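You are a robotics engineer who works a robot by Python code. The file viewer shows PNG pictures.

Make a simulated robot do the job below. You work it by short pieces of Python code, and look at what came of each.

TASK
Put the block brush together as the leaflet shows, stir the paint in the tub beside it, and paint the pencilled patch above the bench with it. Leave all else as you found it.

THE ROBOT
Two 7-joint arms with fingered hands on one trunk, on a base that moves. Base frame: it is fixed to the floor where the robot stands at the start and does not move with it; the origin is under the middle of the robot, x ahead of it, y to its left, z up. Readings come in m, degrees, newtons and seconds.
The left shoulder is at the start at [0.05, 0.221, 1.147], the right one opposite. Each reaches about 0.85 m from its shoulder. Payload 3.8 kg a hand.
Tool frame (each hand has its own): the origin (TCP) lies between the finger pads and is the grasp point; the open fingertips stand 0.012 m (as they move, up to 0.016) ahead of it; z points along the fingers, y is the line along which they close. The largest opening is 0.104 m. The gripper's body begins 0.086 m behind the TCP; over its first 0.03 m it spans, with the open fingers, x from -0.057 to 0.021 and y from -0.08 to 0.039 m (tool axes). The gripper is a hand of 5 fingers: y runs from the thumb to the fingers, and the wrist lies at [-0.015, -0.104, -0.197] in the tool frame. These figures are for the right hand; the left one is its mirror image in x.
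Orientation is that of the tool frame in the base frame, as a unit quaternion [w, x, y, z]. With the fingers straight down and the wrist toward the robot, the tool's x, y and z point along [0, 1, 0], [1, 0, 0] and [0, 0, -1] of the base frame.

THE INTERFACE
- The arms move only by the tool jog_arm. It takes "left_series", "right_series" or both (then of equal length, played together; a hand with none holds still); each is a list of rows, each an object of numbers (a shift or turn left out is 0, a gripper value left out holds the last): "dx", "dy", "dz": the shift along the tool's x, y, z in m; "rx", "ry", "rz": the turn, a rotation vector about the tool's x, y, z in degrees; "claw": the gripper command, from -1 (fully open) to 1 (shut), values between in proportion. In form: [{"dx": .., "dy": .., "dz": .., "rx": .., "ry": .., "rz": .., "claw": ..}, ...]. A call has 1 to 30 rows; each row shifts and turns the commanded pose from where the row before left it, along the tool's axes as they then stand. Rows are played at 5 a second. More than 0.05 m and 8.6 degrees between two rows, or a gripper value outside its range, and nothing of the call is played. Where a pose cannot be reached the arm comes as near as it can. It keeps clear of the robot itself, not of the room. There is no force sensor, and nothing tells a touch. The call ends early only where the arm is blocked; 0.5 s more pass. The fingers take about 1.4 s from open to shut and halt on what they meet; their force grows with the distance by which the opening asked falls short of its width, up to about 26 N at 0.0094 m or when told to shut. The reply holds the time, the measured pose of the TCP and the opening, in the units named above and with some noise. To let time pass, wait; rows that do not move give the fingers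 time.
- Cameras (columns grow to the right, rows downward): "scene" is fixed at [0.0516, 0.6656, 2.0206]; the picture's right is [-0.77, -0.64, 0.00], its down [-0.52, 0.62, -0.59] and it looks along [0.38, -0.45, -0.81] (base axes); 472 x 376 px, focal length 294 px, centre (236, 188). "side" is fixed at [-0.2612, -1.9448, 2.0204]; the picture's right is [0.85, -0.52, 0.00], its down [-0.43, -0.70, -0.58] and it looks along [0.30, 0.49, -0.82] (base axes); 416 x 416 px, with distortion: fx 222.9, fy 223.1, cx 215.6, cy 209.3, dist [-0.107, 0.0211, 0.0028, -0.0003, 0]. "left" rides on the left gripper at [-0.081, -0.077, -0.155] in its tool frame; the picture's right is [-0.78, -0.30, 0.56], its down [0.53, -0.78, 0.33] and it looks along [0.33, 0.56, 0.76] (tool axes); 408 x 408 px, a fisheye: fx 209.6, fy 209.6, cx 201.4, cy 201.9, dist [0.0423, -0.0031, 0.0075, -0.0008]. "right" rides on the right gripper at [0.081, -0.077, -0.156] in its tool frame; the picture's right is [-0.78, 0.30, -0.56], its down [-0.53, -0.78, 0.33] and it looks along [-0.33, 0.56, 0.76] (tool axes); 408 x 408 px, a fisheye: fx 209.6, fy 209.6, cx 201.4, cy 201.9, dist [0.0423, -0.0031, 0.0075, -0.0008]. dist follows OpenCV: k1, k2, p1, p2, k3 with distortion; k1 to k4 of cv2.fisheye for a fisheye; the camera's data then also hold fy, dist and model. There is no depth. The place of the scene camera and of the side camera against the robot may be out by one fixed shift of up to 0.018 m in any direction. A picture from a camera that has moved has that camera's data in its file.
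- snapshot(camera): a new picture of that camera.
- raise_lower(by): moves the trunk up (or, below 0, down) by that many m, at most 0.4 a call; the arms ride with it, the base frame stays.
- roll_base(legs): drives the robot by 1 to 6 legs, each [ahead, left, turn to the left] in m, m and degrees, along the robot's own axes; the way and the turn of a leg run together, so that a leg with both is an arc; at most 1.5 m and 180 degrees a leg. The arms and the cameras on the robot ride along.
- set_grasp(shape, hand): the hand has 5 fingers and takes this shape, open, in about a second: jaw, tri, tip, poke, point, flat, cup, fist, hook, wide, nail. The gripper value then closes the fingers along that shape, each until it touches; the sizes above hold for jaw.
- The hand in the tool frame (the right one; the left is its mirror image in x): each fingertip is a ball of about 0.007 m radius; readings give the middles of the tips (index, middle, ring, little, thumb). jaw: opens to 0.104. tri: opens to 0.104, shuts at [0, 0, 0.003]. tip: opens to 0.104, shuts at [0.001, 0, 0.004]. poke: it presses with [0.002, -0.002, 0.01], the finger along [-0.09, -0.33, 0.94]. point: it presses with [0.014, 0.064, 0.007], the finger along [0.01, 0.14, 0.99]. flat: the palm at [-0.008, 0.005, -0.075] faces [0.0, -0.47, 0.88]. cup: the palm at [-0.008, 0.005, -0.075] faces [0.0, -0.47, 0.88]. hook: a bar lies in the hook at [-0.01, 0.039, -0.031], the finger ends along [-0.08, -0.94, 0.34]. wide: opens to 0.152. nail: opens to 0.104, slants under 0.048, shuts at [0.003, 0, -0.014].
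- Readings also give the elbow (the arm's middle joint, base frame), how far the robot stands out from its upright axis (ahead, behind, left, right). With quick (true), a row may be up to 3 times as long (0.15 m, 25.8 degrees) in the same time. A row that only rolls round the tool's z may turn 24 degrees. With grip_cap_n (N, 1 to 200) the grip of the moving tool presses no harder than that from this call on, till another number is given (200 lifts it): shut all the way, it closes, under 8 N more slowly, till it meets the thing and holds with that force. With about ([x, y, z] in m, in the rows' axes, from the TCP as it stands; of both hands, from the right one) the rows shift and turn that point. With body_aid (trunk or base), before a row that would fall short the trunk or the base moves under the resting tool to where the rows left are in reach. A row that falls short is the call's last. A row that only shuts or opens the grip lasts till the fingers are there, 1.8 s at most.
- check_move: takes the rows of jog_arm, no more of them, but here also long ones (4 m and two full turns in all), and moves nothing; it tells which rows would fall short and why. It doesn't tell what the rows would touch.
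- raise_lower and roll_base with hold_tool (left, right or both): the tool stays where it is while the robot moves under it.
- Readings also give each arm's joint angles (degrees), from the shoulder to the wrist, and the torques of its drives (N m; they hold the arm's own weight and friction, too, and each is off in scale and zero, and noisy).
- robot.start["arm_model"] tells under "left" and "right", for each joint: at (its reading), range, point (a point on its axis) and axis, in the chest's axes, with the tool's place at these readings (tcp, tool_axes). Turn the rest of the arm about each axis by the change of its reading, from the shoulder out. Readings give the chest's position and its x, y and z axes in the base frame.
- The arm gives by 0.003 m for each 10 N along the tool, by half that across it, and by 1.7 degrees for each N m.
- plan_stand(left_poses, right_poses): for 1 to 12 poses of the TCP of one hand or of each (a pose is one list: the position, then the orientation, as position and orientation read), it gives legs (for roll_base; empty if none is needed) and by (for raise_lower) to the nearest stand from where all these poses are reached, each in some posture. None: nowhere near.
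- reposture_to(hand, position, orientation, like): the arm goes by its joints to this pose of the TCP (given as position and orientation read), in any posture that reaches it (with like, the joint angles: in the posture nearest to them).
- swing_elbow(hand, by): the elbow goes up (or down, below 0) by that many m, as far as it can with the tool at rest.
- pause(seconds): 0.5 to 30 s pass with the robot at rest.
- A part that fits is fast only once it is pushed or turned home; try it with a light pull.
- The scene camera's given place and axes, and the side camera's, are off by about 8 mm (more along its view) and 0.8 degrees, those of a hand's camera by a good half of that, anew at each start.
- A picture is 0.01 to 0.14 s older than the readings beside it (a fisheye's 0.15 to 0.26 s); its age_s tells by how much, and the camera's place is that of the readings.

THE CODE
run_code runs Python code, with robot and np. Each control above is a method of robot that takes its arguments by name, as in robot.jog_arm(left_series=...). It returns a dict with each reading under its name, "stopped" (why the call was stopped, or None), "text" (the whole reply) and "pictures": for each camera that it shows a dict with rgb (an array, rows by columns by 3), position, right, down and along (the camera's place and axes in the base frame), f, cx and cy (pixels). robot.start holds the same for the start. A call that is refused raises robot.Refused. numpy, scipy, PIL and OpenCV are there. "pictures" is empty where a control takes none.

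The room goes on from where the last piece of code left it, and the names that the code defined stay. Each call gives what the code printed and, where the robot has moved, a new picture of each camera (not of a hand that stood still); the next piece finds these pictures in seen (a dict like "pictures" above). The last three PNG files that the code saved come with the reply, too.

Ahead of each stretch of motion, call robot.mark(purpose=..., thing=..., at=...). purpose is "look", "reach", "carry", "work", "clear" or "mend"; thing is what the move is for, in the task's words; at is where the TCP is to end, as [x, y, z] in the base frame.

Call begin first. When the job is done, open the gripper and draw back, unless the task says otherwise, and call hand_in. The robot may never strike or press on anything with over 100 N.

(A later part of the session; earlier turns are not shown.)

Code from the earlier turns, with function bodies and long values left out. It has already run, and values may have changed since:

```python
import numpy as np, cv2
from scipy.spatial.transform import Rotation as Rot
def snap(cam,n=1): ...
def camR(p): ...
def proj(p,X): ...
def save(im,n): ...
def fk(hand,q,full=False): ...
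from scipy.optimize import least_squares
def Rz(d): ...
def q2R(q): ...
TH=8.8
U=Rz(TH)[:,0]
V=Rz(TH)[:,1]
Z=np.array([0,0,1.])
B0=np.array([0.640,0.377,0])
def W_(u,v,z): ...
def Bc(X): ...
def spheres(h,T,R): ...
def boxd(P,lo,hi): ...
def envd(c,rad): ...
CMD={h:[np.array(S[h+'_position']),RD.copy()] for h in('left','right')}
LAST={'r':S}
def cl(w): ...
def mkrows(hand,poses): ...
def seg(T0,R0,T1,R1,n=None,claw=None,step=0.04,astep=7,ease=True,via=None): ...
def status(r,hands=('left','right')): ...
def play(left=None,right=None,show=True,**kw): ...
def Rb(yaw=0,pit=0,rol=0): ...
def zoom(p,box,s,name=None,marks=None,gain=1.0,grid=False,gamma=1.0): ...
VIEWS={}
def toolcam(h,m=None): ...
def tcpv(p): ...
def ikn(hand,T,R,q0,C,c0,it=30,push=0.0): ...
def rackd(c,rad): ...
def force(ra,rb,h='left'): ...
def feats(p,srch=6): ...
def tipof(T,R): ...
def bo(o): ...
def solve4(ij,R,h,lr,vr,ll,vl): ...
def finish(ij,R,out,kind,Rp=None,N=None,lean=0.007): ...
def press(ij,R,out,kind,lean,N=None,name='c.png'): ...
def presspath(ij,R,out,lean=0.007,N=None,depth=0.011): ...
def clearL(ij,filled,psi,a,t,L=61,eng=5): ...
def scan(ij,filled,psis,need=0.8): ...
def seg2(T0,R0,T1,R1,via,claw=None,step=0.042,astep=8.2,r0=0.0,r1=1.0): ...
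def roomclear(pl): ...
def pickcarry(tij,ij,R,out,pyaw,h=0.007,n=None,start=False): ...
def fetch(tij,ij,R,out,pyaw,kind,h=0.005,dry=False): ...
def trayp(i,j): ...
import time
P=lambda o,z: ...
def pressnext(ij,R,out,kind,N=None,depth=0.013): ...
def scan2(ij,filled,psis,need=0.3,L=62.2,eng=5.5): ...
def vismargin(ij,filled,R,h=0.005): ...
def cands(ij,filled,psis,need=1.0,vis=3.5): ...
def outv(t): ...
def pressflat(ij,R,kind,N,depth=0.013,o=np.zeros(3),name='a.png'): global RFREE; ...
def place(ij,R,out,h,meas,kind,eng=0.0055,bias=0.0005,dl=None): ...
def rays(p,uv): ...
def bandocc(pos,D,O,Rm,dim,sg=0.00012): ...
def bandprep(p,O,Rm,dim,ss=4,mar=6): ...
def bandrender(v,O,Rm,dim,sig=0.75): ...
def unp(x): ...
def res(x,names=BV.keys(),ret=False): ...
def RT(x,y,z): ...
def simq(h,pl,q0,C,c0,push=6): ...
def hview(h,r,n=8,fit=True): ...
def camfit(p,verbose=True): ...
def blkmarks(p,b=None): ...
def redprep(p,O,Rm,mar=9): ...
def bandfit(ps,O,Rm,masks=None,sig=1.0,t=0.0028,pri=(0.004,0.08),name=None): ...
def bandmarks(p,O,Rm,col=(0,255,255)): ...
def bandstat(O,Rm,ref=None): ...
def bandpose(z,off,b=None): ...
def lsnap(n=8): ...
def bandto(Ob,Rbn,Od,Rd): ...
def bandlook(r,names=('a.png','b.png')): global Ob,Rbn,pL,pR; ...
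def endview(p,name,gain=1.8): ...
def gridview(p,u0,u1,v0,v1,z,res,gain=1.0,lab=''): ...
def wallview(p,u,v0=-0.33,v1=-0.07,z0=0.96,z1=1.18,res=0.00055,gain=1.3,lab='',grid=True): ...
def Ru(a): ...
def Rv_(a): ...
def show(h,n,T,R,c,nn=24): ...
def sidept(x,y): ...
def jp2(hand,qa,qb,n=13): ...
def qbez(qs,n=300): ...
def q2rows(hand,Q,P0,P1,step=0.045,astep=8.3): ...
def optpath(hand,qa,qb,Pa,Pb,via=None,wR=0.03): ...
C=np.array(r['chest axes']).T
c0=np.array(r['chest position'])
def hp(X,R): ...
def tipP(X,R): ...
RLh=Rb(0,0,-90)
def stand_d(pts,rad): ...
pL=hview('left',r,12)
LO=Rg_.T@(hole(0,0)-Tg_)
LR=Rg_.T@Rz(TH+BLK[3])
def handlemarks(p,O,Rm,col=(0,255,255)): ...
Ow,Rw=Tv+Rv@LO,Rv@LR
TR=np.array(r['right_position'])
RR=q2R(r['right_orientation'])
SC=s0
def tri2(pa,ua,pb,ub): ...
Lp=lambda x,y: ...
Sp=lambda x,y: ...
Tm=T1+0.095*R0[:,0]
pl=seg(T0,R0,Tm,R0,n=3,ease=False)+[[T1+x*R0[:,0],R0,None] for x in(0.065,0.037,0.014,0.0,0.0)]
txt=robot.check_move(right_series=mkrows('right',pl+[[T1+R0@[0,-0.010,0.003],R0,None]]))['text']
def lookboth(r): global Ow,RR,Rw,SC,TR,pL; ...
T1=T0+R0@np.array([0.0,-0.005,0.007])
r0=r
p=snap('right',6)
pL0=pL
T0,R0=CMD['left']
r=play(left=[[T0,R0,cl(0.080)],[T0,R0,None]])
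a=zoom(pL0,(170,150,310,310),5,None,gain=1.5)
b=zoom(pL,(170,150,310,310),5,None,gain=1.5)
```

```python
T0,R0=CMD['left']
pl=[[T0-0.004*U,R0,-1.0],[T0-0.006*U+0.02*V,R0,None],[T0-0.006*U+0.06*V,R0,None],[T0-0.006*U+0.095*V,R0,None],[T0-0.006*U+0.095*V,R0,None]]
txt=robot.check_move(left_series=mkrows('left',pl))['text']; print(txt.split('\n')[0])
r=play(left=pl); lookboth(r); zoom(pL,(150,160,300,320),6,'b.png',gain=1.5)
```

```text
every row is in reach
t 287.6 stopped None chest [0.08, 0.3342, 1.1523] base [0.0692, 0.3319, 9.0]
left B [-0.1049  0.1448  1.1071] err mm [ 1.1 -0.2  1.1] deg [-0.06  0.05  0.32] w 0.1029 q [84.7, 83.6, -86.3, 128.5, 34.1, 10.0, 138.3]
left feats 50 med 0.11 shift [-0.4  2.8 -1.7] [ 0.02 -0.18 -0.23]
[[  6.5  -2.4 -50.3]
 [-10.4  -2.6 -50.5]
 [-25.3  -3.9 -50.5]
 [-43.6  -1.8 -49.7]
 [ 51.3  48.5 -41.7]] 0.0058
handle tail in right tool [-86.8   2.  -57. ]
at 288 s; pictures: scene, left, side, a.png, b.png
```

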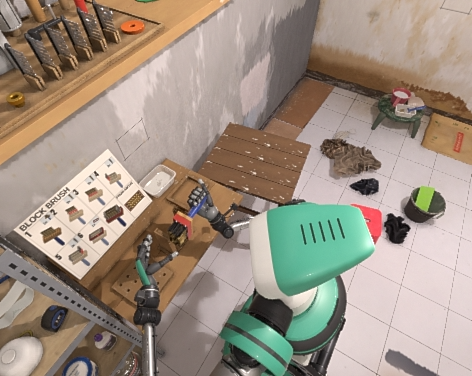

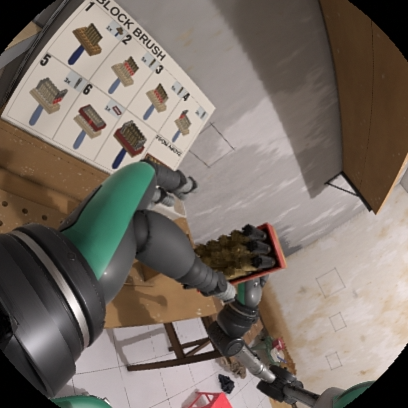

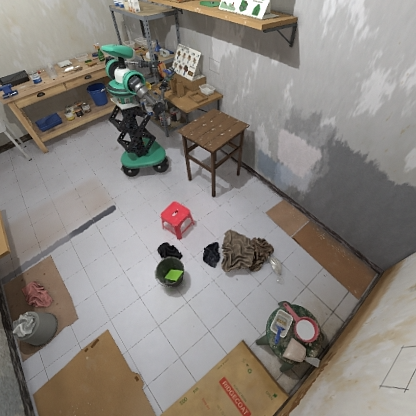

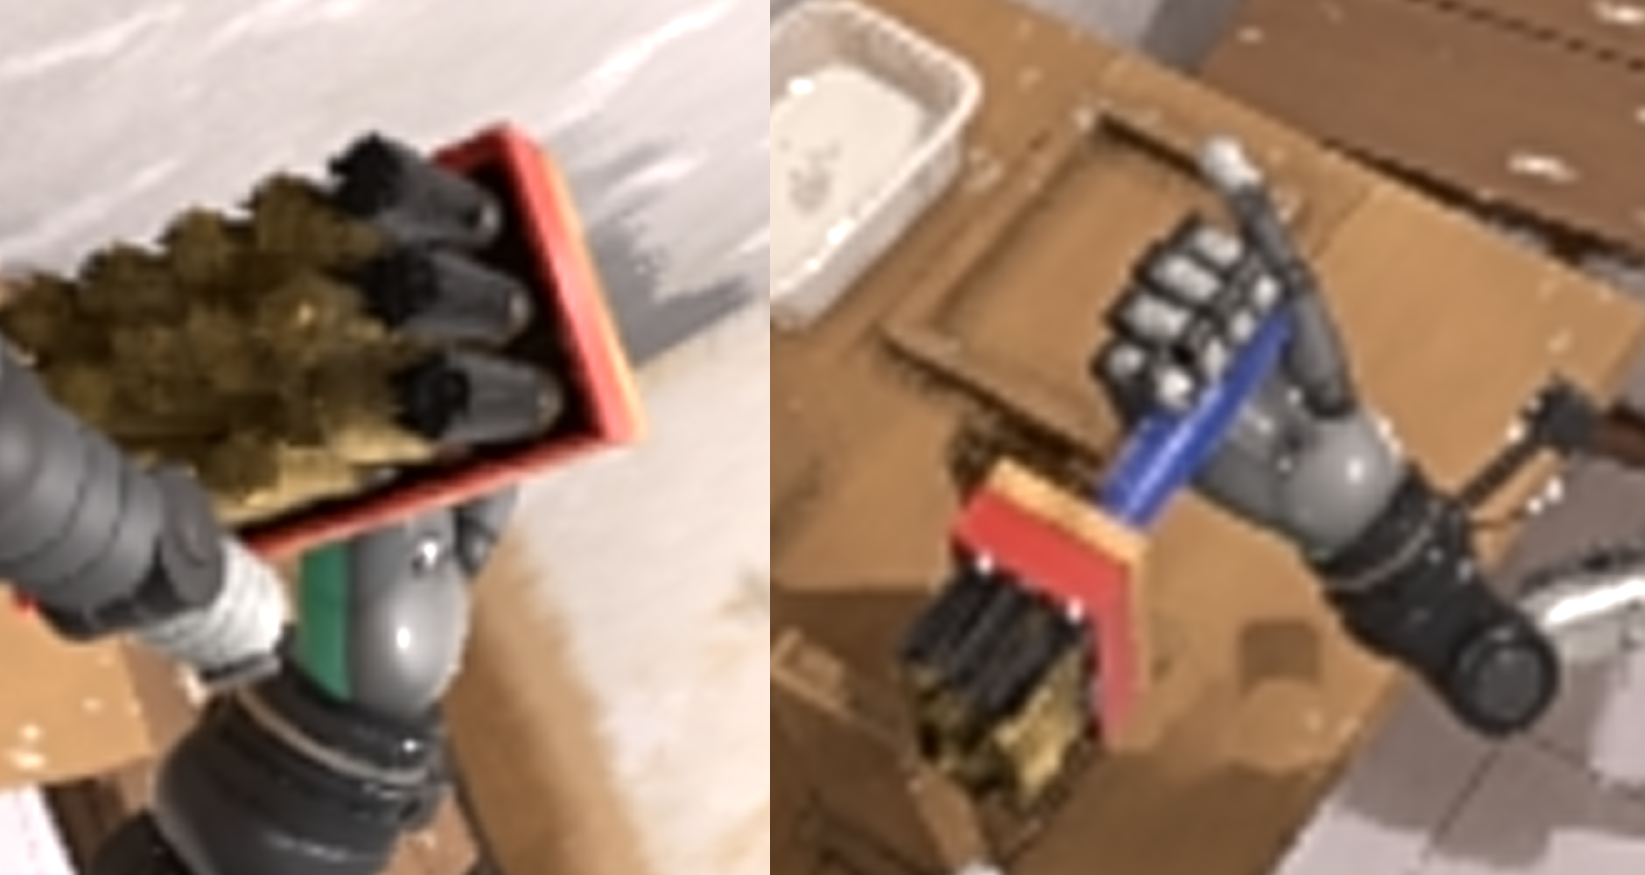

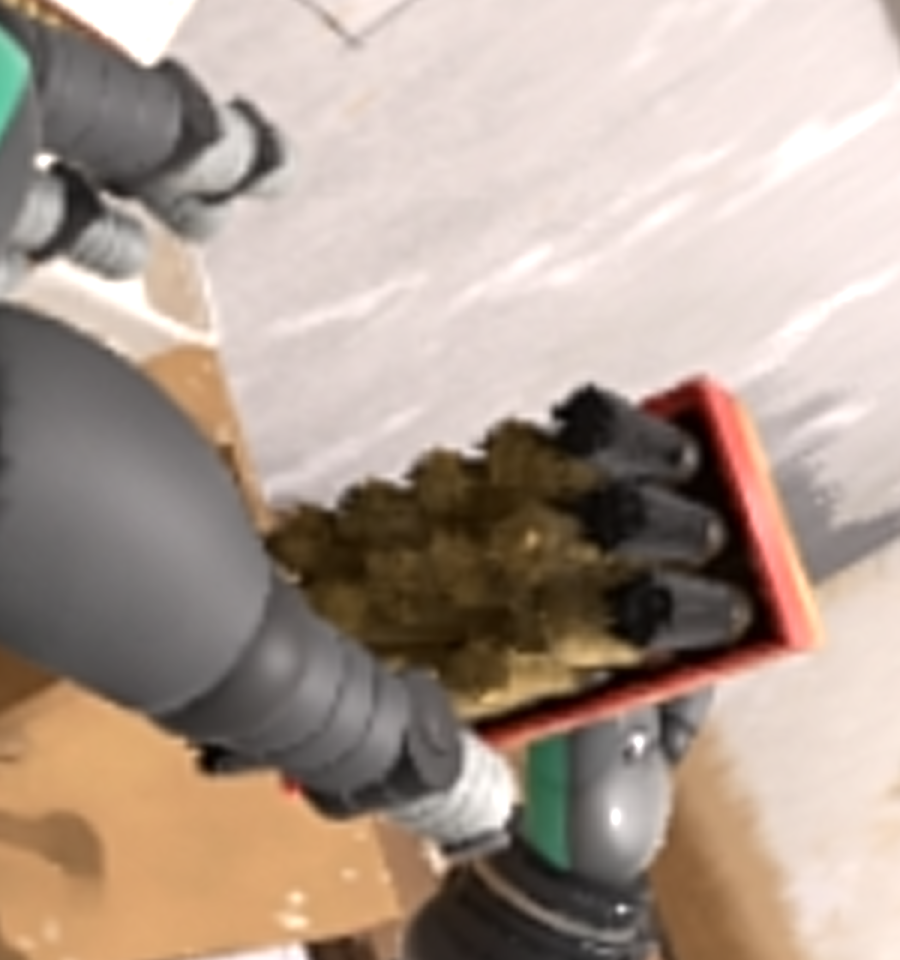

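```python
def rays2(p,uv):
    if p.get('model')=='fisheye': return rays(p,uv)
    d=np.stack([(uv[...,0]-p['cx'])/p['f'],(uv[...,1]-p['cy'])/p['f'],np.ones(uv.shape[:-1])],-1); d/=np.linalg.norm(d,axis=-1,keepdims=True); return d@camR(p).T
# brush model as convex pieces (points, label): 1 band, 2 handle, 3 dark, 4 light, 5 wood
def boxp(x0,x1,y0,y1,z0,z1): return np.array([[x,y,z] for x in(x0,x1) for y in(y0,y1) for z in(z0,z1)])
BOX=[(np.array(b,float).reshape(3,2)/1000,l) for b,l in[((27.5,29.7,-63.5,63.5,-11,9.6),1),((-29.7,-27.5,-63.5,63.5,-11,9.6),1),((-29.7,29.7,61.3,63.5,-11,9.6),1),((-29.7,29.7,-63.5,-61.3,-11,9.6),1),((-27.2,27.2,-61,61,-12,0),5),((-29.6,29.6,-63.4,63.4,-23,-11),5),
 ((-6,6,-39.5,39.5,0,59.5),4),((12,24,-39,39,0,50),4),((-24,-12,-39,39,0,50),4)]]
CYL=[((18*i/1000,49.5*j/1000),0.0063,0.0,0.050,3) for i in(-1,0,1) for j in(-1,1)]+[((0,0),0.0118,-0.06,-0.023,2),((0,0),0.0133,-0.135,-0.06,2),((0,0),0.0115,-0.155,-0.135,2)]
def brushlab(pos,D,O,Rm):
    o=((pos-O)@Rm).astype(np.float32); d=(D@Rm.astype(np.float32)); inv=1/np.where(np.abs(d)<1e-7,1e-7,d); best=np.full(d.shape[:-1],9,np.float32); lab=np.zeros(d.shape[:-1],np.uint8)
    for b,l in BOX:
        t0=(b[:,0].astype(np.float32)-o)*inv; t1=(b[:,1].astype(np.float32)-o)*inv; lo=np.minimum(t0,t1); hi=np.maximum(t0,t1)
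        tn=np.maximum(np.maximum(lo[...,0],lo[...,1]),lo[...,2]); tf=np.minimum(np.minimum(hi[...,0],hi[...,1]),hi[...,2]); m=(tn<tf)&(tn<best)&(tn>0); best[m]=tn[m]; lab[m]=l
    A=d[...,0]**2+d[...,1]**2
    for c,rad,z0,z1,l in CYL:
        ox,oy=o[0]-c[0],o[1]-c[1]; B=ox*d[...,0]+oy*d[...,1]; disc=B*B-A*(ox*ox+oy*oy-rad*rad); sq=np.sqrt(np.maximum(disc,0)); ta=(z0-o[2])*inv[...,2]; tb=(z1-o[2])*inv[...,2]
        tn=np.maximum((-B-sq)/A,np.minimum(ta,tb)); tf=np.minimum((-B+sq)/A,np.maximum(ta,tb)); m=(disc>0)&(tn<tf)&(tn<best)&(tn>0); best[m]=tn[m]; lab[m]=l
    return lab
def bprep(p,O,Rm,mar=8,ss=None):
    cs=O+np.r_[boxp(-0.03,0.03,-0.064,0.064,-0.024,0.06),boxp(-0.013,0.013,-0.013,0.013,-0.16,-0.1)]@Rm.T; uv=proj(p,cs); H,W=p['fl'].shape[:2]
    x0,y0=np.maximum(np.floor(uv.min(0)-mar),0).astype(int); x1,y1=np.minimum(np.ceil(uv.max(0)+mar),[W,H]).astype(int)
    ss=ss or int(np.clip(np.sqrt(70000/((x1-x0)*(y1-y0))),2,5))
    g=np.stack(np.meshgrid(x0+(np.arange((x1-x0)*ss)+0.5)/ss-0.5,y0+(np.arange((y1-y0)*ss)+0.5)/ss-0.5),-1); im=p['fl'][y0:y1,x0:x1]; R_,G_,B_=im[...,0],im[...,1],im[...,2]
    red=np.clip((0.68*R_-G_)/(R_+8)/0.26,0,1)*np.clip((R_-18)/15,0,1); blue=np.clip((B_-R_)/(B_+10)/0.45-0.15,0,1)
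    hand=((np.abs(R_-G_)<0.10*R_+3)&(np.abs(B_-G_)<0.12*R_+3))|(G_>1.15*R_)&(G_>B_)
    return dict(D=rays2(p,g).astype(np.float32),pos=p['position'],ss=ss,red=red,blue=blue,hand=hand,box=(x0,y0,x1,y1),im=im)
def brushfit(ps,O,Rm,pri=(0.006,0.12),name=None,it=6,sig=0.85,wb=0.5):
    O0,R0=O.copy(),Rm.copy(); vs=[bprep(p,O,Rm) for p in ps]; x=np.zeros(6)
    def ren(v,x):
        lab=brushlab(v['pos'],v['D'],O0+x[:3],Rot.from_rotvec(x[3:]).as_matrix()@R0); s=v['ss']; h,w=lab.shape
        return [cv2.GaussianBlur((lab==l).astype(np.float32),(0,0),sig*s).reshape(h//s,s,w//s,s).mean((1,3)) for l in(1,2)]
    for k in range(it):
        Js=[];es=[]
        for v in vs:
            m=ren(v,x); inner=[cv2.erode((a>0.5).astype(np.uint8),np.ones((2,2),np.uint8))>0 for a in m]
            occ=cv2.dilate((v['hand']&(inner[0]|inner[1])).astype(np.uint8),np.ones((5,5),np.uint8))>0
            w=[(~occ)*1.0,(~occ)*wb]; obs=[v['red'],v['blue']]; v['m']=m; v['occ']=occ
            e=np.concatenate([((a-b)*c).ravel() for a,b,c in zip(m,obs,w)]); J=[]
            for j in range(6):
                h=(0.0005 if j<3 else 0.008); dx=np.zeros(6); dx[j]=h; ma,mb=ren(v,x+dx),ren(v,x-dx); J.append(np.concatenate([((a-b)*c).ravel() for a,b,c in zip(ma,mb,w)])/(2*h))
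            rw=1/np.sqrt(1+(e/0.35)**2); Js.append(np.array(J).T*rw[:,None]/0.4); es.append(e*rw/0.4)
        Pm=np.diag(1/np.array([pri[0]]*3+[pri[1]]*3)); J=np.vstack(Js+[Pm]); e=np.concatenate(es+[Pm@x]); dx=-np.linalg.lstsq(J,e,rcond=None)[0]; x=x+dx*1.2
        if np.abs(dx[:3]).max()<8e-5 and np.abs(dx[3:]).max()<0.001: break
    sd=np.sqrt(np.diag(np.linalg.inv(J.T@J))); print('brushfit it',k,'moved',np.round(x[:3]*1000,1),np.round(np.degrees(x[3:]),1),'sd',np.round(sd[:3]*1000,1),np.round(np.degrees(sd[3:]),1))
    return O0+x[:3],Rot.from_rotvec(x[3:]).as_matrix()@R0
def brushmarks(p,O,Rm):
    t=np.linspace(0,1,8)[:,None]; L=lambda a,b,c:(proj(p,O+(np.array(a)*(1-t)+np.array(b)*t)@Rm.T),c,'line')
    return bandmarks(p,O-0.0107*Rm[:,2],Rm,(0,255,0))+handlemarks(p,O-0.002*Rm[:,2],Rm)[:2]+[L((0,-0.0395,0.0595),(0,0.0395,0.0595),(255,0,255)),(proj(p,O+np.array([(18*i/1000,49.5*j/1000,0.05) for i in(-1,0,1) for j in(-1,1)])@Rm.T),(255,255,0))]
def brushshow(ps,O,Rm,name,H=640,gain=1.4):
    ims=[]
    for p in ps:
        uv=proj(p,O+np.r_[boxp(-0.03,0.03,-0.064,0.064,-0.024,0.06),[[0,0,-0.16]]]@Rm.T); c=(uv.min(0)+uv.max(0))/2; h=(uv.max(0)-uv.min(0)).max()/2+8
        ims.append(zoom(p,(c[0]-h,c[1]-h,c[0]+h,c[1]+h),H/(2*h),None,marks=brushmarks(p,O,Rm),gain=gain if p.get('model')=='fisheye' else 1.1)[:H-2,:H-2])
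    save(np.hstack(ims),name)
def pnp(obs,O,Rm):
    def f(x):
        R_=Rot.from_rotvec(x[3:]).as_matrix()@Rm; return np.concatenate([proj(p,O+x[:3]+R_@np.array(X))-uv for p,X,uv in obs]+[x[:3]/0.05,x[3:]/0.5])
    s=least_squares(f,np.zeros(6),x_scale=[1e-3]*3+[0.02]*3); print('pnp',np.round(s.fun[:-6],1)); return O+s.x[:3],Rot.from_rotvec(s.x[3:]).as_matrix()@Rm
Rinit=Rb(0,0,-90)@LR; print(np.round(Rz(TH).T@Rinit,2))
Lz=lambda x,y:np.array([150+(x+0.5)/6-0.5,160+(y+0.5)/6-0.5]); Sz=lambda x,y:np.array([155+(x-770+0.5)/10-0.5,165+(y+0.5)/10-0.5])
O1,R1_=pnp([(pL,(0.0297,-0.0635,0.0096),Lz(700,378)),(pL,(-0.0297,-0.0635,0.0096),Lz(792,650)),(pL,(-0.0297,0.0635,0.0096),Lz(288,795)),(SC,(0.0297,-0.0635,0.0096),Sz(950,530)),(SC,(-0.0297,0.0635,0.0096),Sz(1108,742)),(SC,(0,0,-0.149),Sz(1272,312))],W_(-0.1,0.046,1.08),Rinit)
t0=time.time(); O1,R1_=brushfit([pL,SC],O1,R1_); print(time.time()-t0); brushshow([pL,SC],O1,R1_,'a.png')
print('in right tool',np.round(RR.T@(O1-TR)*1000,1),np.round(RR.T@R1_,3),np.round(RR.T@(O1-0.149*R1_[:,2]-TR)*1000,1))
```

```text
[[ 1.  0.  0.]
 [-0. -0.  1.]
 [ 0. -1. -0.]]
pnp [ 0.4  0.2 -0.4 -0.4  0.1  0.   0.1  0.3  0.1  0.2 -0.1  0.1]
brushfit it 5 moved [ 1.7  1.  -1.3] [1.8 0.5 1. ] sd [0.2 0.5 0.1] [0.4 0.2 0.3]
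3.8423995971679688
in right tool [-139.    -2.5  -73.5] [[-0.056 -0.003 -0.998]
 [ 0.986  0.156 -0.056]
 [ 0.156 -0.988 -0.005]] [  9.8   5.8 -72.7]
at 288 s; pictures: a.png
```

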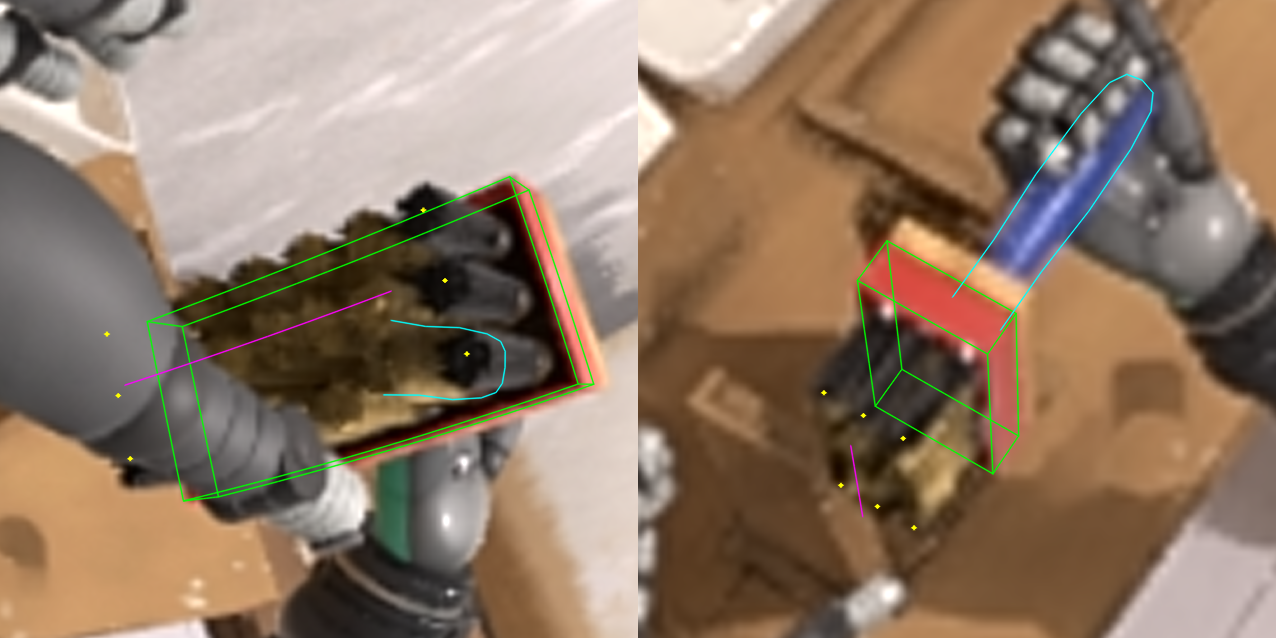

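```python
BO=RR.T@(O1-TR); BRm=RR.T@R1_      # brush frame in the right tool
def tool_from_tip(X,Rbr): R=Rbr@BRm.T; return [X-Rbr[:,2]*0.0595-R@BO,R]
BDip=RT(U,-V,-Z); print(np.round(Rz(TH).T@BDip@BRm.T,2))
BP=Rv_(-87)@BDip; print(np.round(Rz(TH).T@BP,2))
SH=0.18*U-0.13*V
hm=np.zeros((408,408),np.uint8); cv2.fillPoly(hm,[np.array([(0,225),(50,235),(100,180),(140,155),(175,163),(205,180),(225,230),(243,290),(225,308),(165,270),(130,268),(100,335),(60,407),(0,407)])],1)
yy,xx=np.mgrid[:408,:408]; hm[(xx-201.4)**2+(yy-201.9)**2>232**2]=1; hm[:3]=1;hm[-3:]=1;hm[:,:3]=1;hm[:,-3:]=1
free=cv2.distanceTransform(1-hm,cv2.DIST_L2,3); tc=toolcam('left')
def leftcam(T,R):
    cam=dict(tc); cam['position']=T+R@tc['position']
    for k in('right','down','along'): cam[k]=R@tc[k]
    return cam
tg=np.array([W_(0.364,v,z) for v in(-0.11,-0.30) for z in(0.99,1.15)]+[W_(u,v,0.857) for u in(0.21,0.33) for v in(-0.105,-0.27)]+[W_(0.27,-0.19,1.0)])
Rposes=[tool_from_tip(W_(0.364,v,z),BP) for v in(-0.16,-0.25) for z in(1.0,1.13)]+[tool_from_tip(W_(0.27,-0.188,z),BDip) for z in(0.81,0.92)]
RS=[spheres('right',*p_) for p_ in Rposes]; RSc=np.vstack([a for a,b in RS]); RSr=np.concatenate([b for a,b in RS])
best=[]
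for u in(0.04,0.09,0.14):
 for v in(-0.03,0.02,0.07):
  for z in(1.08,1.14,1.2):
   for yaw in(-30,-10,10):
    for pit in(-10,5,20):
     for rol in(-30,-50,-70):
        T,R=W_(u,v,z),Rb(yaw,pit,rol); cam=leftcam(T,R); uv=np.clip(np.round(proj(cam,tg)).astype(int),0,407); m=free[uv[:,1],uv[:,0]].min()
        if m<8: continue
        c,rad=spheres('left',T,R); e=envd(c,rad); dr=(np.linalg.norm(c[:,None]-RSc[None],axis=2)-rad[:,None]-RSr[None]).min()
        b=Bc(cam['position']); 
        # leaflet must not hide the patch's left edge
        t=(b[1]+0.06)/(b[1]+0.11) if b[1]>-0.06 else 0; X=b+t*(np.array([0.364,-0.11,0.99])-b); hid=X[0]>0.16+0.63*(X[2]-0.92)-0.01 and X[2]<1.18
        if e<0.035 or dr<0.04 or hid: continue
        ang=np.degrees(Rot.from_matrix(R.T@RLh).magnitude()); best.append((np.linalg.norm(b-[0.364,-0.2,1.05])+ang*0.0008,(u,v,z,yaw,pit,rol),round(float(m)),round(e,3),round(dr,3),np.round(b,2).tolist(),round(ang)))
best.sort(key=lambda a:a[0])
for b in best[:10]:
    T,R=W_(*b[1][:3]),Rb(*b[1][3:]); s=simq('left',seg(*CMD['left'],T-SH,R,step=0.02,astep=4),r['left_joint angles'],C,c0); print(b[1:],np.round(s[-1][0]).astype(int).tolist(),round(min(x[2] for x in s)))
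```

```text
[[-0.06  0.99  0.16]
 [ 0.   -0.16  0.99]
 [ 1.    0.06  0.01]]
[[ 0.05  0.    1.  ]
 [ 0.   -1.    0.  ]
 [ 1.   -0.   -0.05]]
((0.14, -0.03, 1.14, 10, 5, -30), 11, np.float64(0.043), np.float64(0.066), [0.04, -0.04, 1.31], 62) [126, 50, -95, 115, 75, -64, 95] -10
((0.14, -0.03, 1.14, 10, 20, -30), 17, np.float64(0.055), np.float64(0.068), [0.01, -0.06, 1.29], 66) [117, 49, -88, 124, 51, -74, 108] 11
((0.09, 0.02, 1.08, 10, -10, -30), 19, np.float64(0.048), np.float64(0.079), [0.03, 0.03, 1.27], 60) [181, 5, -176, 120, 40, 23, 166] -29
((0.14, 0.02, 1.14, 10, 5, -30), 32, np.float64(0.043), np.float64(0.104), [0.04, 0.01, 1.31], 62) [184, -1, -175, 117, 50, 16, 164] -28
((0.14, 0.02, 1.14, 10, 20, -30), 31, np.float64(0.055), np.float64(0.097), [0.01, -0.01, 1.29], 66) [118, 59, -89, 127, 53, -69, 103] -1
((0.09, 0.02, 1.08, 10, 5, -30), 31, np.float64(0.035), np.float64(0.086), [-0.01, 0.01, 1.25], 62) [121, 66, -97, 132, 67, -62, 96] -20
((0.04, -0.03, 1.08, 10, -10, -30), 13, np.float64(0.046), np.float64(0.063), [-0.02, -0.02, 1.27], 60) [189, 0, -169, 129, 48, 20, 168] -23
((0.14, 0.02, 1.14, -10, 5, -30), 9, np.float64(0.036), np.float64(0.087), [0.04, 0.04, 1.31], 60) [176, 22, -168, 109, 15, 22, 169] -21
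((0.09, -0.03, 1.14, 10, 5, -30), 13, np.float64(0.086), np.float64(0.061), [-0.01, -0.04, 1.31], 62) [126, 54, -92, 125, 75, -69, 99] -12
((0.09, 0.02, 1.08, -10, 5, -30), 10, np.float64(0.035), np.float64(0.065), [-0.01, 0.04, 1.25], 60) [179, 25, -171, 124, 29, 11, 151] -24
at 288 s; pictures: none, as the robot has not moved
```

```python
best=[]; c1=c0+SH
for u in(0.06,0.11,0.16):
 for v in(-0.06,-0.02,0.02,0.06):
  for z in(1.05,1.10,1.15,1.2):
   for yaw in(-45,-25,-5):
    for pit in(-15,0,15,30):
     for rol in(0,-20,-40,-60):
        T,R=W_(u,v,z),Rb(yaw,pit,rol); cam=leftcam(T,R); uv=np.clip(np.round(proj(cam,tg)).astype(int),0,407); m=free[uv[:,1],uv[:,0]].min()
        if m<4: continue
        c,rad=spheres('left',T,R); e=envd(c,rad); dr=(np.linalg.norm(c[:,None]-RSc[None],axis=2)-rad[:,None]-RSr[None]).min()
        b=Bc(cam['position']); t=(b[1]+0.06)/(b[1]+0.11) if b[1]>-0.06 else 0; X=b+t*(np.array([0.364,-0.11,0.99])-b); hid=X[0]>0.16+0.63*(X[2]-0.92)-0.01 and X[2]<1.18
        if e<0.03 or dr<0.04 or hid: continue
        q,err,mg=ikn('left',T,R,[95,40,-80,110,55,-60,85],C,c1,it=25,push=10)
        if err>1e-3 or mg<18 or q[1]>60: continue
        ang=np.degrees(Rot.from_matrix(R.T@RLh).magnitude()); best.append((np.linalg.norm(b-[0.364,-0.2,1.05])+ang*0.0008,(u,v,z,yaw,pit,rol),round(float(m)),round(e,3),round(dr,3),np.round(b,2).tolist(),round(ang),np.round(q).astype(int).tolist()))
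best.sort(key=lambda a:a[0])
for b in best[:14]:
    T,R=W_(*b[1][:3]),Rb(*b[1][3:]); s=simq('left',seg(*CMD['left'],T-SH,R,step=0.02,astep=4),r['left_joint angles'],C,c0); print(b[1:],np.round(s[-1][0]).astype(int).tolist(),round(min(x[2] for x in s)))
```

```text
((0.16, -0.02, 1.15, -5, 15, 0), 28, np.float64(0.039), np.float64(0.042), [0.03, -0.09, 1.28], 90, [116, 40, -82, 109, 63, -81, 65]) [186, -20, -171, 109, 32, 15, 168] -24
((0.16, -0.02, 1.2, -5, -15, 0), 11, np.float64(0.048), np.float64(0.042), [0.11, -0.1, 1.38], 92, [128, 22, -88, 69, 97, -95, 42]) [133, 22, -97, 69, -77, 91, -138] -19
((0.16, -0.02, 1.15, -5, 15, -20), 26, np.float64(0.033), np.float64(0.056), [0.03, -0.04, 1.3], 71, [107, 49, -74, 112, 65, -70, 72]) [181, -1, -169, 112, 46, 9, 153] -22
((0.16, -0.02, 1.15, -5, 30, 0), 6, np.float64(0.053), np.float64(0.042), [-0.0, -0.09, 1.25], 93, [112, 45, -83, 121, 44, -78, 74]) [119, 45, -90, 121, 46, -75, 78] -1
((0.16, 0.02, 1.15, -5, 15, 0), 15, np.float64(0.039), np.float64(0.081), [0.03, -0.05, 1.28], 90, [115, 47, -81, 111, 64, -79, 61]) [185, -15, -174, 111, 32, 14, 161] -27
((0.16, -0.02, 1.15, -5, 30, -20), 32, np.float64(0.045), np.float64(0.058), [0.0, -0.05, 1.27], 74, [104, 52, -76, 123, 43, -68, 87]) [117, 53, -89, 123, 46, -63, 92] 11
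((0.11, -0.02, 1.15, -5, -15, -20), 16, np.float64(0.061), np.float64(0.043), [0.07, -0.03, 1.35], 72, [114, 42, -76, 95, 99, -84, 55]) [139, 42, -108, 95, -63, 68, -130] -19
((0.16, -0.02, 1.2, -5, -15, -20), 10, np.float64(0.045), np.float64(0.042), [0.12, -0.03, 1.4], 72, [119, 32, -77, 75, 101, -88, 46]) [131, 33, -97, 75, -65, 78, -137] -16
((0.16, -0.02, 1.2, -5, 0, 0), 40, np.float64(0.057), np.float64(0.044), [0.07, -0.09, 1.36], 90, [125, 31, -83, 87, 83, -89, 52]) [142, 30, -106, 87, -81, 75, -128] -22
((0.11, 0.02, 1.1, -5, 0, -20), 27, np.float64(0.041), np.float64(0.067), [0.02, 0.01, 1.28], 70, [105, 58, -75, 116, 82, -72, 62]) [180, 6, -173, 116, 26, 21, 164] -26
((0.16, 0.02, 1.15, -5, 15, -20), 41, np.float64(0.033), np.float64(0.095), [0.03, 0.0, 1.3], 71, [107, 55, -73, 114, 69, -67, 67]) [182, 5, -172, 114, 41, 10, 152] -25
((0.11, -0.02, 1.15, -5, 0, 0), 12, np.float64(0.073), np.float64(0.045), [0.02, -0.09, 1.31], 90, [123, 38, -84, 105, 81, -88, 62]) [174, 16, -145, 105, -51, 45, -130] -23
((0.16, 0.02, 1.15, -5, 30, -20), 32, np.float64(0.045), np.float64(0.095), [0.0, -0.01, 1.27], 74, [103, 60, -75, 125, 46, -64, 83]) [117, 60, -90, 125, 48, -59, 87] -1
((0.11, 0.02, 1.15, -5, -15, -20), 16, np.float64(0.061), np.float64(0.074), [0.07, 0.01, 1.35], 72, [113, 48, -76, 96, 100, -85, 51]) [134, 48, -102, 96, -66, 73, -133] -20
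at 288 s; pictures: none, as the robot has not moved
```

```python
BPTS=np.array([[x,y,z] for x in(-0.03,0,0.03) for y in np.linspace(-0.064,0.064,7) for z in(-0.024,0.01)]+[[x,y,z] for x in(-0.025,0.025) for y in np.linspace(-0.056,0.056,7) for z in(0.03,0.052)]+[[0,y,0.06] for y in np.linspace(-0.04,0.04,5)])
def worldd(pts,rad=0.0,tub=True):
    b=Bc(pts); D={}
    D['bench']=boxd(b,np.array([-0.135,-0.35,0.76]),np.array([0.37,0.38,0.80])); D['stand']=boxd(b,np.array([-0.035,-0.07,0.8]),np.array([0.045,0.076,0.948]))
    D['box']=boxd(b,np.array([0.145,-0.07,0.8]),np.array([0.4,0.4,0.925])); D['frame']=boxd(b,np.array([0.045,-0.32,0.8]),np.array([0.185,-0.133,0.821]))
    D['leaf']=np.min([boxd(b,np.array([0.16+k*0.026,-0.06,0.8]),np.array([0.4,0.4,0.924+(k+1)*0.042])) for k in range(6)],axis=0)
    if tub: D['tub']=boxd(b,np.array([0.208,-0.275,0.8]),np.array([0.333,-0.101,0.859])); D['wall']=0.364-b[:,0]
    k=min(D,key=lambda k:(D[k]-rad).min()); return round(float((D[k]-rad).min()),3),k
def brushd(P_,**k): return worldd(P_[0]+(BO+BPTS@BRm.T)@P_[1].T,**k)
HSr=np.array([[-0.015,-0.104,-0.197,0.05],[-0.015,-0.071,-0.153,0.04],[-0.017,-0.03,-0.105,0.042],[-0.005,0.01,-0.07,0.035],[-0.035,0.01,-0.07,0.03],[-0.015,0.02,-0.045,0.03],[0.05,0.045,-0.045,0.012],[0.081,-0.077,-0.156,0.028]])
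def handd(P_): return worldd(P_[0]+HSr[:,:3]@P_[1].T,HSr[:,3])
BP=Rv_(-86)@BDip; TUB=np.array([0.270,-0.188]); BDt=Rz(-1.3)@BDip
for sh in(0.18,0.21):
    SH=sh*U-0.13*V; c1=c0+SH; T0,R0=CMD['right']; T0=T0+SH
    A=tool_from_tip(W_(*TUB,0.90),BDt); pl=seg2(T0,R0,A[0],A[1],[T0+0.06*Z+0.04*U-0.03*V,A[0]+0.1*Z-0.04*U],r1=0.85)
    s=simq('right',pl,r['right_joint angles'],C,c1,push=6); print(sh,len(pl),np.round(s[-1][0]),round(min(x[2] for x in s)),min(brushd(P_) for P_ in pl),min(handd(P_) for P_ in pl)); q=s[-1][0]; prev=A
    for nm,X,Rb_ in(('D',W_(*TUB,0.808),BDt),('up',W_(*TUB,0.90),BDt),('TL',W_(0.364,-0.165,1.125),BP),('BL',W_(0.364,-0.165,1.01),BP),('BR',W_(0.364,-0.245,1.01),BP),('TR',W_(0.364,-0.245,1.125),BP)):
        B_=tool_from_tip(X,Rb_); s=simq('right',seg(*prev,*B_,step=0.02,astep=4),q,C,c1,push=6); q=s[-1][0]; prev=B_
        print('  ',nm,np.round(q).astype(int).tolist(),round(min(x[2] for x in s)),round(max(x[1] for x in s),4),handd(B_),brushd(B_,tub=False))
```

```text
0.18 13 [ 82.  44. -80.  88.  75.   3.  92.] 26 (0.011, 'leaf') (0.041, 'wall')
   D [77, 41, -87, 81, 69, 15, 94] 57 0.0 (0.041, 'wall') (0.007, 'bench')
   up [82, 44, -79, 88, 73, 3, 93] 56 0.0 (0.041, 'wall') (0.059, 'box')
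   TL [73, 32, -72, 71, 32, 68, 60] 47 0.0 (0.088, 'leaf') (0.041, 'leaf')
   BL [64, 24, -73, 54, 26, 82, 58] 33 0.0 (-0.002, 'tub') (0.041, 'leaf')
   BR [62, 31, -69, 54, 25, 88, 64] 27 0.0 (0.031, 'frame') (0.121, 'leaf')
   TR [67, 39, -63, 71, 26, 73, 69] 29 0.0 (0.123, 'tub') (0.121, 'leaf')
0.21 13 [ 51.  35. -38.  96.  72. -19.  70.] 26 (0.0, 'leaf') (0.041, 'wall')
   D [42, 31, -37, 90, 98, -14, 35] 48 0.0 (0.041, 'wall') (0.007, 'bench')
   up [53, 37, -40, 96, 72, -17, 72] 48 0.0 (0.041, 'wall') (0.059, 'box')
   TL [39, -6, 0, 81, 128, -73, -74] 17 0.0 (0.088, 'leaf') (0.041, 'leaf')
   BL [36, -6, 2, 66, 130, -86, -88] 17 0.0 (-0.002, 'tub') (0.041, 'leaf')
   BR [37, -1, 9, 66, 131, -92, -81] 18 0.0 (0.031, 'frame') (0.121, 'leaf')
   TR [40, -3, 10, 81, 128, -80, -67] 20 0.0 (0.123, 'tub') (0.121, 'leaf')
at 288 s; pictures: none, as the robot has not moved
```

```python
BP=Rv_(-80)@BDip
for sh,sv in((0.18,-0.05),(0.19,-0.02),(0.17,-0.08)):
    SH=sh*U+sv*V; c1=c0+SH; T0,R0=CMD['right']; T0=T0+SH
    A=tool_from_tip(W_(*TUB,0.90),BDt); pl=seg2(T0,R0,A[0],A[1],[T0+0.04*Z+0.0*U-0.10*V,A[0]+0.08*Z-0.09*U-0.05*V],r1=0.85)
    s=simq('right',pl,r['right_joint angles'],C,c1,push=6); print(sh,sv,len(pl),np.round(s[-1][0]),round(min(x[2] for x in s)),min(brushd(P_) for P_ in pl),min(handd(P_) for P_ in pl),'min q6',min(abs(x[0][5]) for x in s)); q=s[-1][0]; prev=A
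    for nm,X,Rb_ in(('D',W_(*TUB,0.808),BDt),('up',W_(*TUB,0.90),BDt),('TL',W_(0.364,-0.165,1.125),BP),('BL',W_(0.364,-0.165,1.01),BP),('BR',W_(0.364,-0.245,1.01),BP),('TR',W_(0.364,-0.245,1.125),BP)):
        B_=tool_from_tip(X,Rb_); s=simq('right',seg(*prev,*B_,step=0.02,astep=4),q,C,c1,push=6); q=s[-1][0]; prev=B_
        print('  ',nm,np.round(q).astype(int).tolist(),round(min(x[2] for x in s)),round(max(x[1] for x in s),4),handd(B_))
```

```text
0.18 -0.05 13 [ 90.  54. -91.  87.  40.  13. 133.] 23 (0.014, 'leaf') (0.041, 'wall') min q6 11.505813025419883
   D [79, 50, -90, 80, 48, 21, 119] 42 0.0 (0.041, 'wall')
   up [95, 53, -97, 87, 50, 15, 126] 46 0.0 (0.041, 'wall')
   TL [73, 44, -71, 76, 35, 67, 69] 48 0.0 (0.09, 'leaf')
   BL [64, 36, -71, 62, 30, 80, 66] 35 0.0 (0.02, 'tub')
   BR [62, 41, -68, 57, 28, 88, 74] 27 0.0 (0.05, 'frame')
   TR [68, 49, -62, 72, 29, 74, 79] 29 0.0 (0.13, 'wall')
0.19 -0.02 13 [ 91.  58. -91.  88.  35.  16. 139.] 22 (0.005, 'leaf') (0.024, 'stand') min q6 14.362100971703114
   D [80, 54, -91, 82, 45, 24, 122] 37 0.0 (0.041, 'wall')
   up [97, 58, -100, 88, 46, 18, 131] 41 0.0 (0.041, 'wall')
   TL [73, 48, -71, 78, 36, 70, 70] 45 0.0 (0.09, 'leaf')
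   BL [63, 41, -72, 65, 31, 82, 67] 33 0.0 (0.02, 'tub')
   BR [62, 45, -67, 58, 29, 90, 75] 25 0.0 (0.05, 'frame')
   TR [67, 52, -61, 72, 30, 76, 81] 27 0.0 (0.13, 'wall')
0.17 -0.08 13 [ 89.  49. -89.  84.  46.  11. 127.] 23 (0.019, 'leaf') (0.041, 'wall') min q6 8.801325133688238
   D [79, 45, -88, 78, 51, 19, 115] 48 0.0 (0.041, 'wall')
   up [93, 49, -94, 84, 54, 12, 121] 51 0.0 (0.041, 'wall')
   TL [73, 39, -70, 73, 34, 66, 68] 49 0.0 (0.09, 'leaf')
   BL [65, 31, -71, 59, 29, 79, 65] 36 0.0 (0.02, 'tub')
   BR [63, 37, -68, 55, 27, 86, 72] 29 0.0 (0.05, 'frame')
   TR [69, 45, -63, 70, 28, 71, 78] 31 0.0 (0.13, 'wall')
at 288 s; pictures: none, as the robot has not moved
```

```python
r0=r; robot.mark(purpose='carry',thing='brush toward the paint tub',at=(CMD['right'][0]+0.17*U-0.08*V).tolist())
r=robot.roll_base(legs=[[0.17,-0.08,0]]); LAST['r']=r; print(r['stopped'],r['robot x, y, heading'])
def rebase(r0,r1):
    a=r0['robot x, y, heading']; b=r1['robot x, y, heading']; dR=Rz(b[2]-a[2])
    for h in CMD: CMD[h]=[np.array([b[0],b[1],0])+dR@(CMD[h][0]-np.array([a[0],a[1],0])),dR@CMD[h][1]]
rebase(r0,r); status(r,['left','right']); print(np.round(np.array(r['right_fingertips'])*1000,1),r['right_gripper_width'])
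C=np.array(r['chest axes']).T; c0=np.array(r['chest position'])
```

```text
None [0.2494, 0.2808, 9.3]
t 289.9 stopped None chest [0.2608, 0.2804, 1.1517] base [0.2494, 0.2808, 9.3]
left B [0.0663 0.0641 1.1063] err mm [ 2.6 -5.3  0.3] deg [-0.06  0.05  0.25] w 0.1029 q [84.5, 83.6, -86.2, 128.4, 34.1, 10.0, 138.2]
right B [ 0.0643 -0.1728  1.158 ] err mm [ 1.8 -4.7 -0.9] deg [-0.57  0.04 -0.09] w 0.0047 q [28.6, 36.9, -47.8, 117.5, 74.5, 60.3, 112.9]
[[  7.   -3.5 -51. ]
 [-10.1  -3.7 -51.7]
 [-26.5  -6.4 -51.7]
 [-43.2  -4.3 -51.4]
 [ 51.3  48.5 -41.7]] 0.0047
at 290 s; pictures: scene, right, left, side
```

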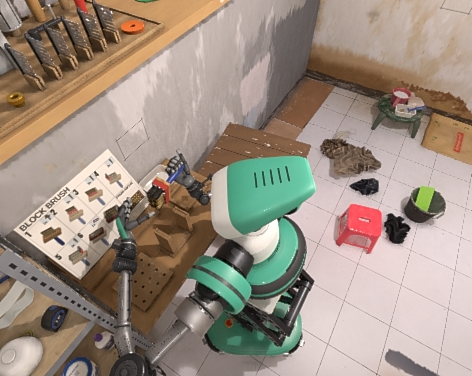

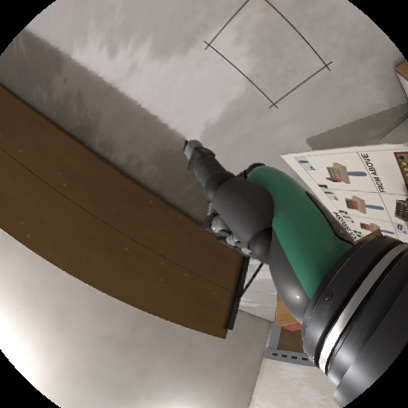

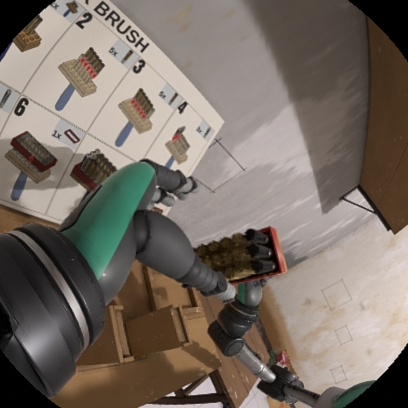

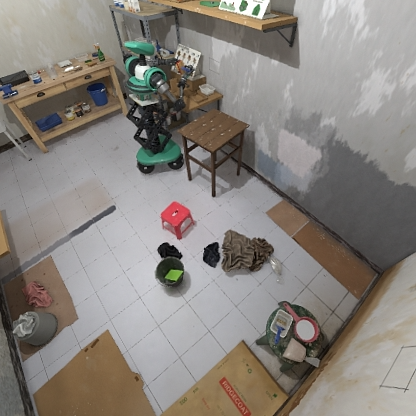

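```python
for h,o in(('left',np.array([0.0011,-0.0002,0.0008])),('right',np.array([0.0008,-0.0007,-0.0012]))):
    CMD[h][0]=np.array(r[h+'_position'])-bo(o)
def camfit(p,verbose=True,sp=0.003,sr=0.005):
    X,uv=feats(p); pos=p['position'].copy(); Rc=camR(p)
    if len(X)<6: print(p['name'],'few feats',len(X)); return
    def st(x): p['position']=pos+x[:3]; p['right'],p['down'],p['along']=(Rot.from_rotvec(x[3:]).as_matrix()@Rc).T
    def f(x): st(x); return np.r_[((proj(p,X)-uv)/0.25).ravel(),x[:3]/sp,x[3:]/sr]
    o=least_squares(f,np.zeros(6),loss='cauchy',f_scale=2,x_scale=1e-3); e=f(o.x)[:-6].reshape(-1,2)*0.25
    if verbose: print(p['name'],'feats',len(X),'med',np.round(np.median(np.linalg.norm(e,axis=1)),2),'shift',np.round(Bc(B0+o.x[:3])*1000,1),np.round(np.degrees(o.x[3:]),2))
pL=hview('left',r,10); pR=hview('right',r,10)
for h,p in(('left',pL),('right',pR)):
    Tv,Rv=tcpv(p); print(h,'tcp-cmd',np.round((Bc(Tv)-Bc(CMD[h][0]))*1000,1),np.round(Rot.from_matrix(Rv@CMD[h][1].T).as_rotvec(degrees=True),2))
def scview(n=10):
    sc_=snap('scene',n); S=dict(VIEWS['s0']); S['rgb']=sc_['rgb']; S['fl']=sc_['fl']; return S
SC=scview(); Tv,Rv=tcpv(pR); Op,Rp=Tv+Rv@BO,Rv@BRm
O1,R1_=brushfit([pL,SC],Op,Rp); brushshow([pL,SC],O1,R1_,'a.png')
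print('in right tool',np.round(Rv.T@(O1-Tv)*1000,1),np.round(Rv.T@R1_,3))
save(wallview(pR,0.364,lab='r'),'b.png')
```

```text
left feats 23 med 0.13 shift [-2.   3.4 -1.8] [-0.11 -0.2  -0.28]
right feats 19 med 0.1 shift [-0.4  1.   0.2] [-0.17 -0.09  0.19]
left tcp-cmd [-0.3  3.8 -0.3] [ 0.05 -0.13  0.04]
right tcp-cmd [-0.6  1.1 -1.4] [-0.68 -0.1   0.09]
brushfit it 5 moved [-0.6 -3.  -0.4] [ 1.1 -4.3 -0.1] sd [0.2 0.5 0.2] [0.4 0.2 0.4]
in right tool [-136.1   -3.6  -73.9] [[-0.052 -0.009 -0.999]
 [ 0.971  0.231 -0.053]
 [ 0.231 -0.973 -0.003]]
at 290 s; pictures: a.png, b.png
```

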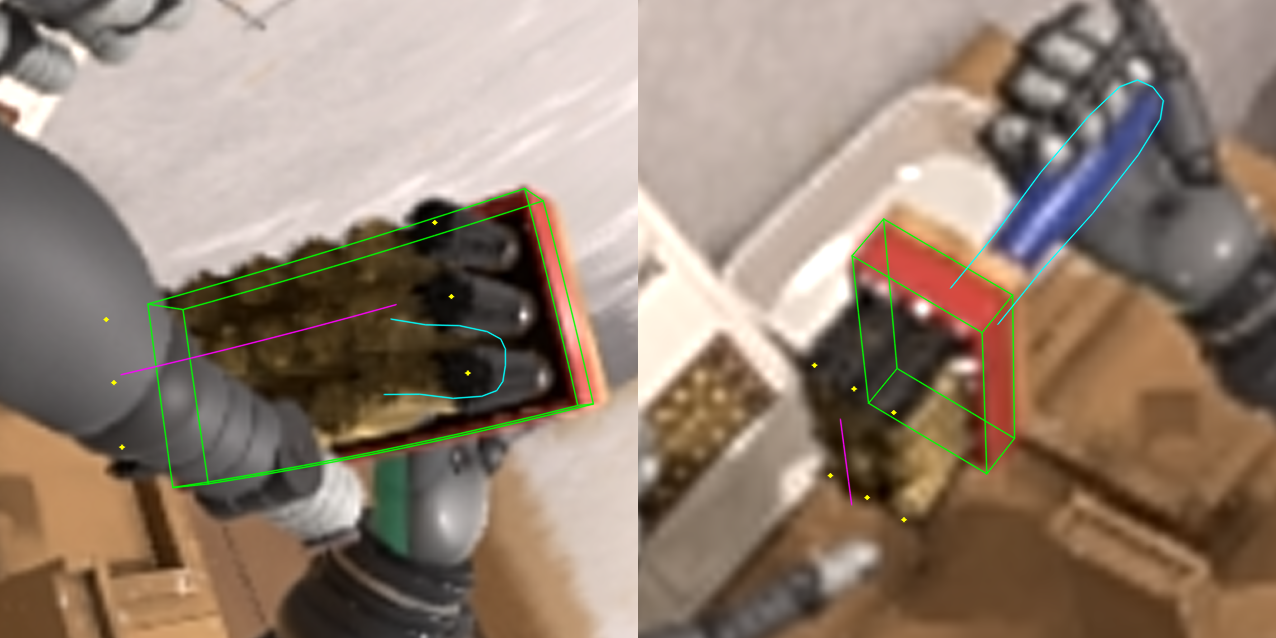

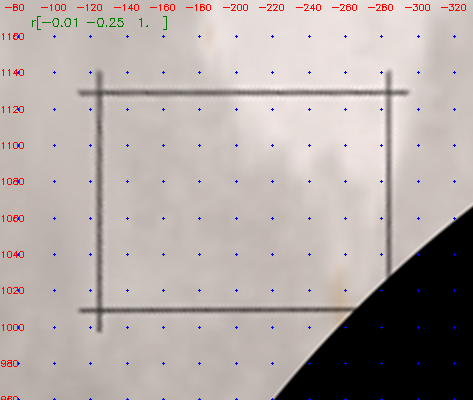

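```python
BO=Rv.T@(O1-Tv); BRm=Rv.T@R1_@Rz(2.0)
print(np.round(BRm,3))
T0,R0=CMD['right']; A=tool_from_tip(W_(TUB[0]-0.003,TUB[1],0.895),BDt)
pl=seg2(T0,R0,A[0],A[1],[T0+0.04*Z-0.01*U-0.08*V,A[0]+0.09*Z-0.13*U-0.04*V],r1=0.75)+[[A[0],A[1],None]]
print(len(pl),[brushd(P_) for P_ in pl],min(handd(P_) for P_ in pl))
s=simq('right',pl,r['right_joint angles'],C,c0); print(np.round(s[-1][0]),min(x[2] for x in s))
txt=robot.check_move(right_series=mkrows('right',pl))['text']; print(txt)
```

```text
[[-0.053 -0.007 -0.999]
 [ 0.979  0.197 -0.053]
 [ 0.197 -0.98  -0.003]]
15 [(0.059, 'stand'), (0.051, 'stand'), (0.045, 'stand'), (0.044, 'leaf'), (0.043, 'leaf'), (0.032, 'leaf'), (0.02, 'leaf'), (0.028, 'leaf'), (0.044, 'leaf'), (0.06, 'box'), (0.068, 'tub'), (0.066, 'tub'), (0.049, 'tub'), (0.035, 'tub'), (0.035, 'tub')] (0.041, 'wall')
[ 86.  49. -85.  87.  60.   8. 109.] 21.515639824468508
every row is in reach
right fingertips at the last pose, as now bent (base frame): [[0.927, 0.253, 1.095], [0.927, 0.253, 1.078], [0.926, 0.252, 1.062], [0.929, 0.252, 1.045], [0.976, 0.259, 1.142]]
at 290 s; pictures: scene, side
```

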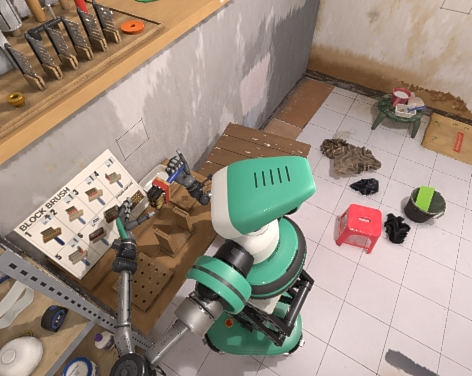

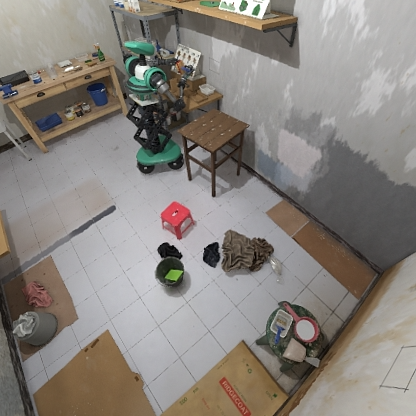

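```python
BRm=BRm@Rz(-4.0); print(np.round(BRm,3))
A=tool_from_tip(W_(0.135,-0.215,0.905),BDt)
pl=seg2(T0,R0,A[0],A[1],[T0+0.02*Z+0.0*U-0.07*V,A[0]+0.05*Z-0.04*U-0.05*V],r1=1.0)+[[A[0],A[1],None]]
cb=min(brushd(P_) for P_ in pl); print(len(pl),cb,min(handd(P_) for P_ in pl))
s=simq('right',pl,r['right_joint angles'],C,c0); print(np.round(s[-1][0]),min(x[2] for x in s))
txt=robot.check_move(right_series=mkrows('right',pl))['text']; print(txt.split('\n')[0])
if 'every row' in txt and cb[0]>0.02:
    robot.mark(purpose='carry',thing='brush, bristles down, toward the tub',at=A[0].tolist()); r=play(right=pl); print(np.round(np.array(r['right_fingertips'])*1000,1))
TW,RW=W_(0.15,0.0,1.15),Rb(-5,15,-20)
qa=np.array(r['left_joint angles']); qb,e,m=ikn('left',TW,RW,[107,52,-74,113,67,-69,70],C,c0,push=8); print(np.round(qb),e,m)
cr,rr=spheres('right',*CMD['right'])
for t in np.linspace(0,1,11):
    T_,R_=fk('left',qa*(1-t)+qb*t); T_,R_=C@T_+c0,C@R_; c,rad=spheres('left',T_,R_); print(np.round(Bc(T_),3),worldd(c,rad),round(rackd(c,rad),3),round((np.linalg.norm(c[:,None]-cr[None],axis=2)-rad[:,None]-rr[None]).min(),3))
```

```text
[[-0.052 -0.011 -0.999]
 [ 0.963  0.265 -0.053]
 [ 0.265 -0.964 -0.003]]
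13 (0.031, 'stand') (0.075, 'stand')
[ 78.  73. -80. 122. 142.  14.  26.] 19.76894147458472
every row is in reach
t 293.0 stopped None chest [0.2593, 0.2805, 1.1518] base [0.2491, 0.2809, 9.3]
right B [ 0.1526 -0.1452  1.1014] err mm [-0.  -1.6  0.6] deg [ 0.2  -0.12 -0.31] w 0.0046 q [70.4, 72.7, -71.6, 121.8, 147.1, 13.1, 19.5]
[[  7.4  -3.3 -51.9]
 [-10.1  -3.7 -51.7]
 [-26.5  -6.4 -51.7]
 [-43.2  -4.3 -51.4]
 [ 51.3  48.5 -41.7]]
[108.  44. -75. 111.  64. -71.  76.] 2.519211093478136e-07 32.662893617794424
[0.065 0.065 1.107] (0.07, 'leaf') 0.064 0.17
[0.092 0.057 1.111] (0.052, 'leaf') 0.079 0.17
[0.116 0.05  1.115] (0.04, 'leaf') 0.094 0.153
[0.136 0.042 1.12 ] (0.027, 'leaf') 0.11 0.14
[0.151 0.035 1.124] (0.015, 'leaf') 0.128 0.131
[0.163 0.028 1.128] (0.013, 'leaf') 0.145 0.124
[0.17  0.021 1.132] (0.018, 'leaf') 0.164 0.119
[0.172 0.015 1.136] (0.018, 'leaf') 0.183 0.115
[0.169 0.009 1.14 ] (0.021, 'leaf') 0.202 0.112
[0.162 0.004 1.145] (0.029, 'leaf') 0.222 0.11
[0.15 0.   1.15] (0.042, 'leaf') 0.242 0.112
at 293 s; pictures: scene, right, side
```

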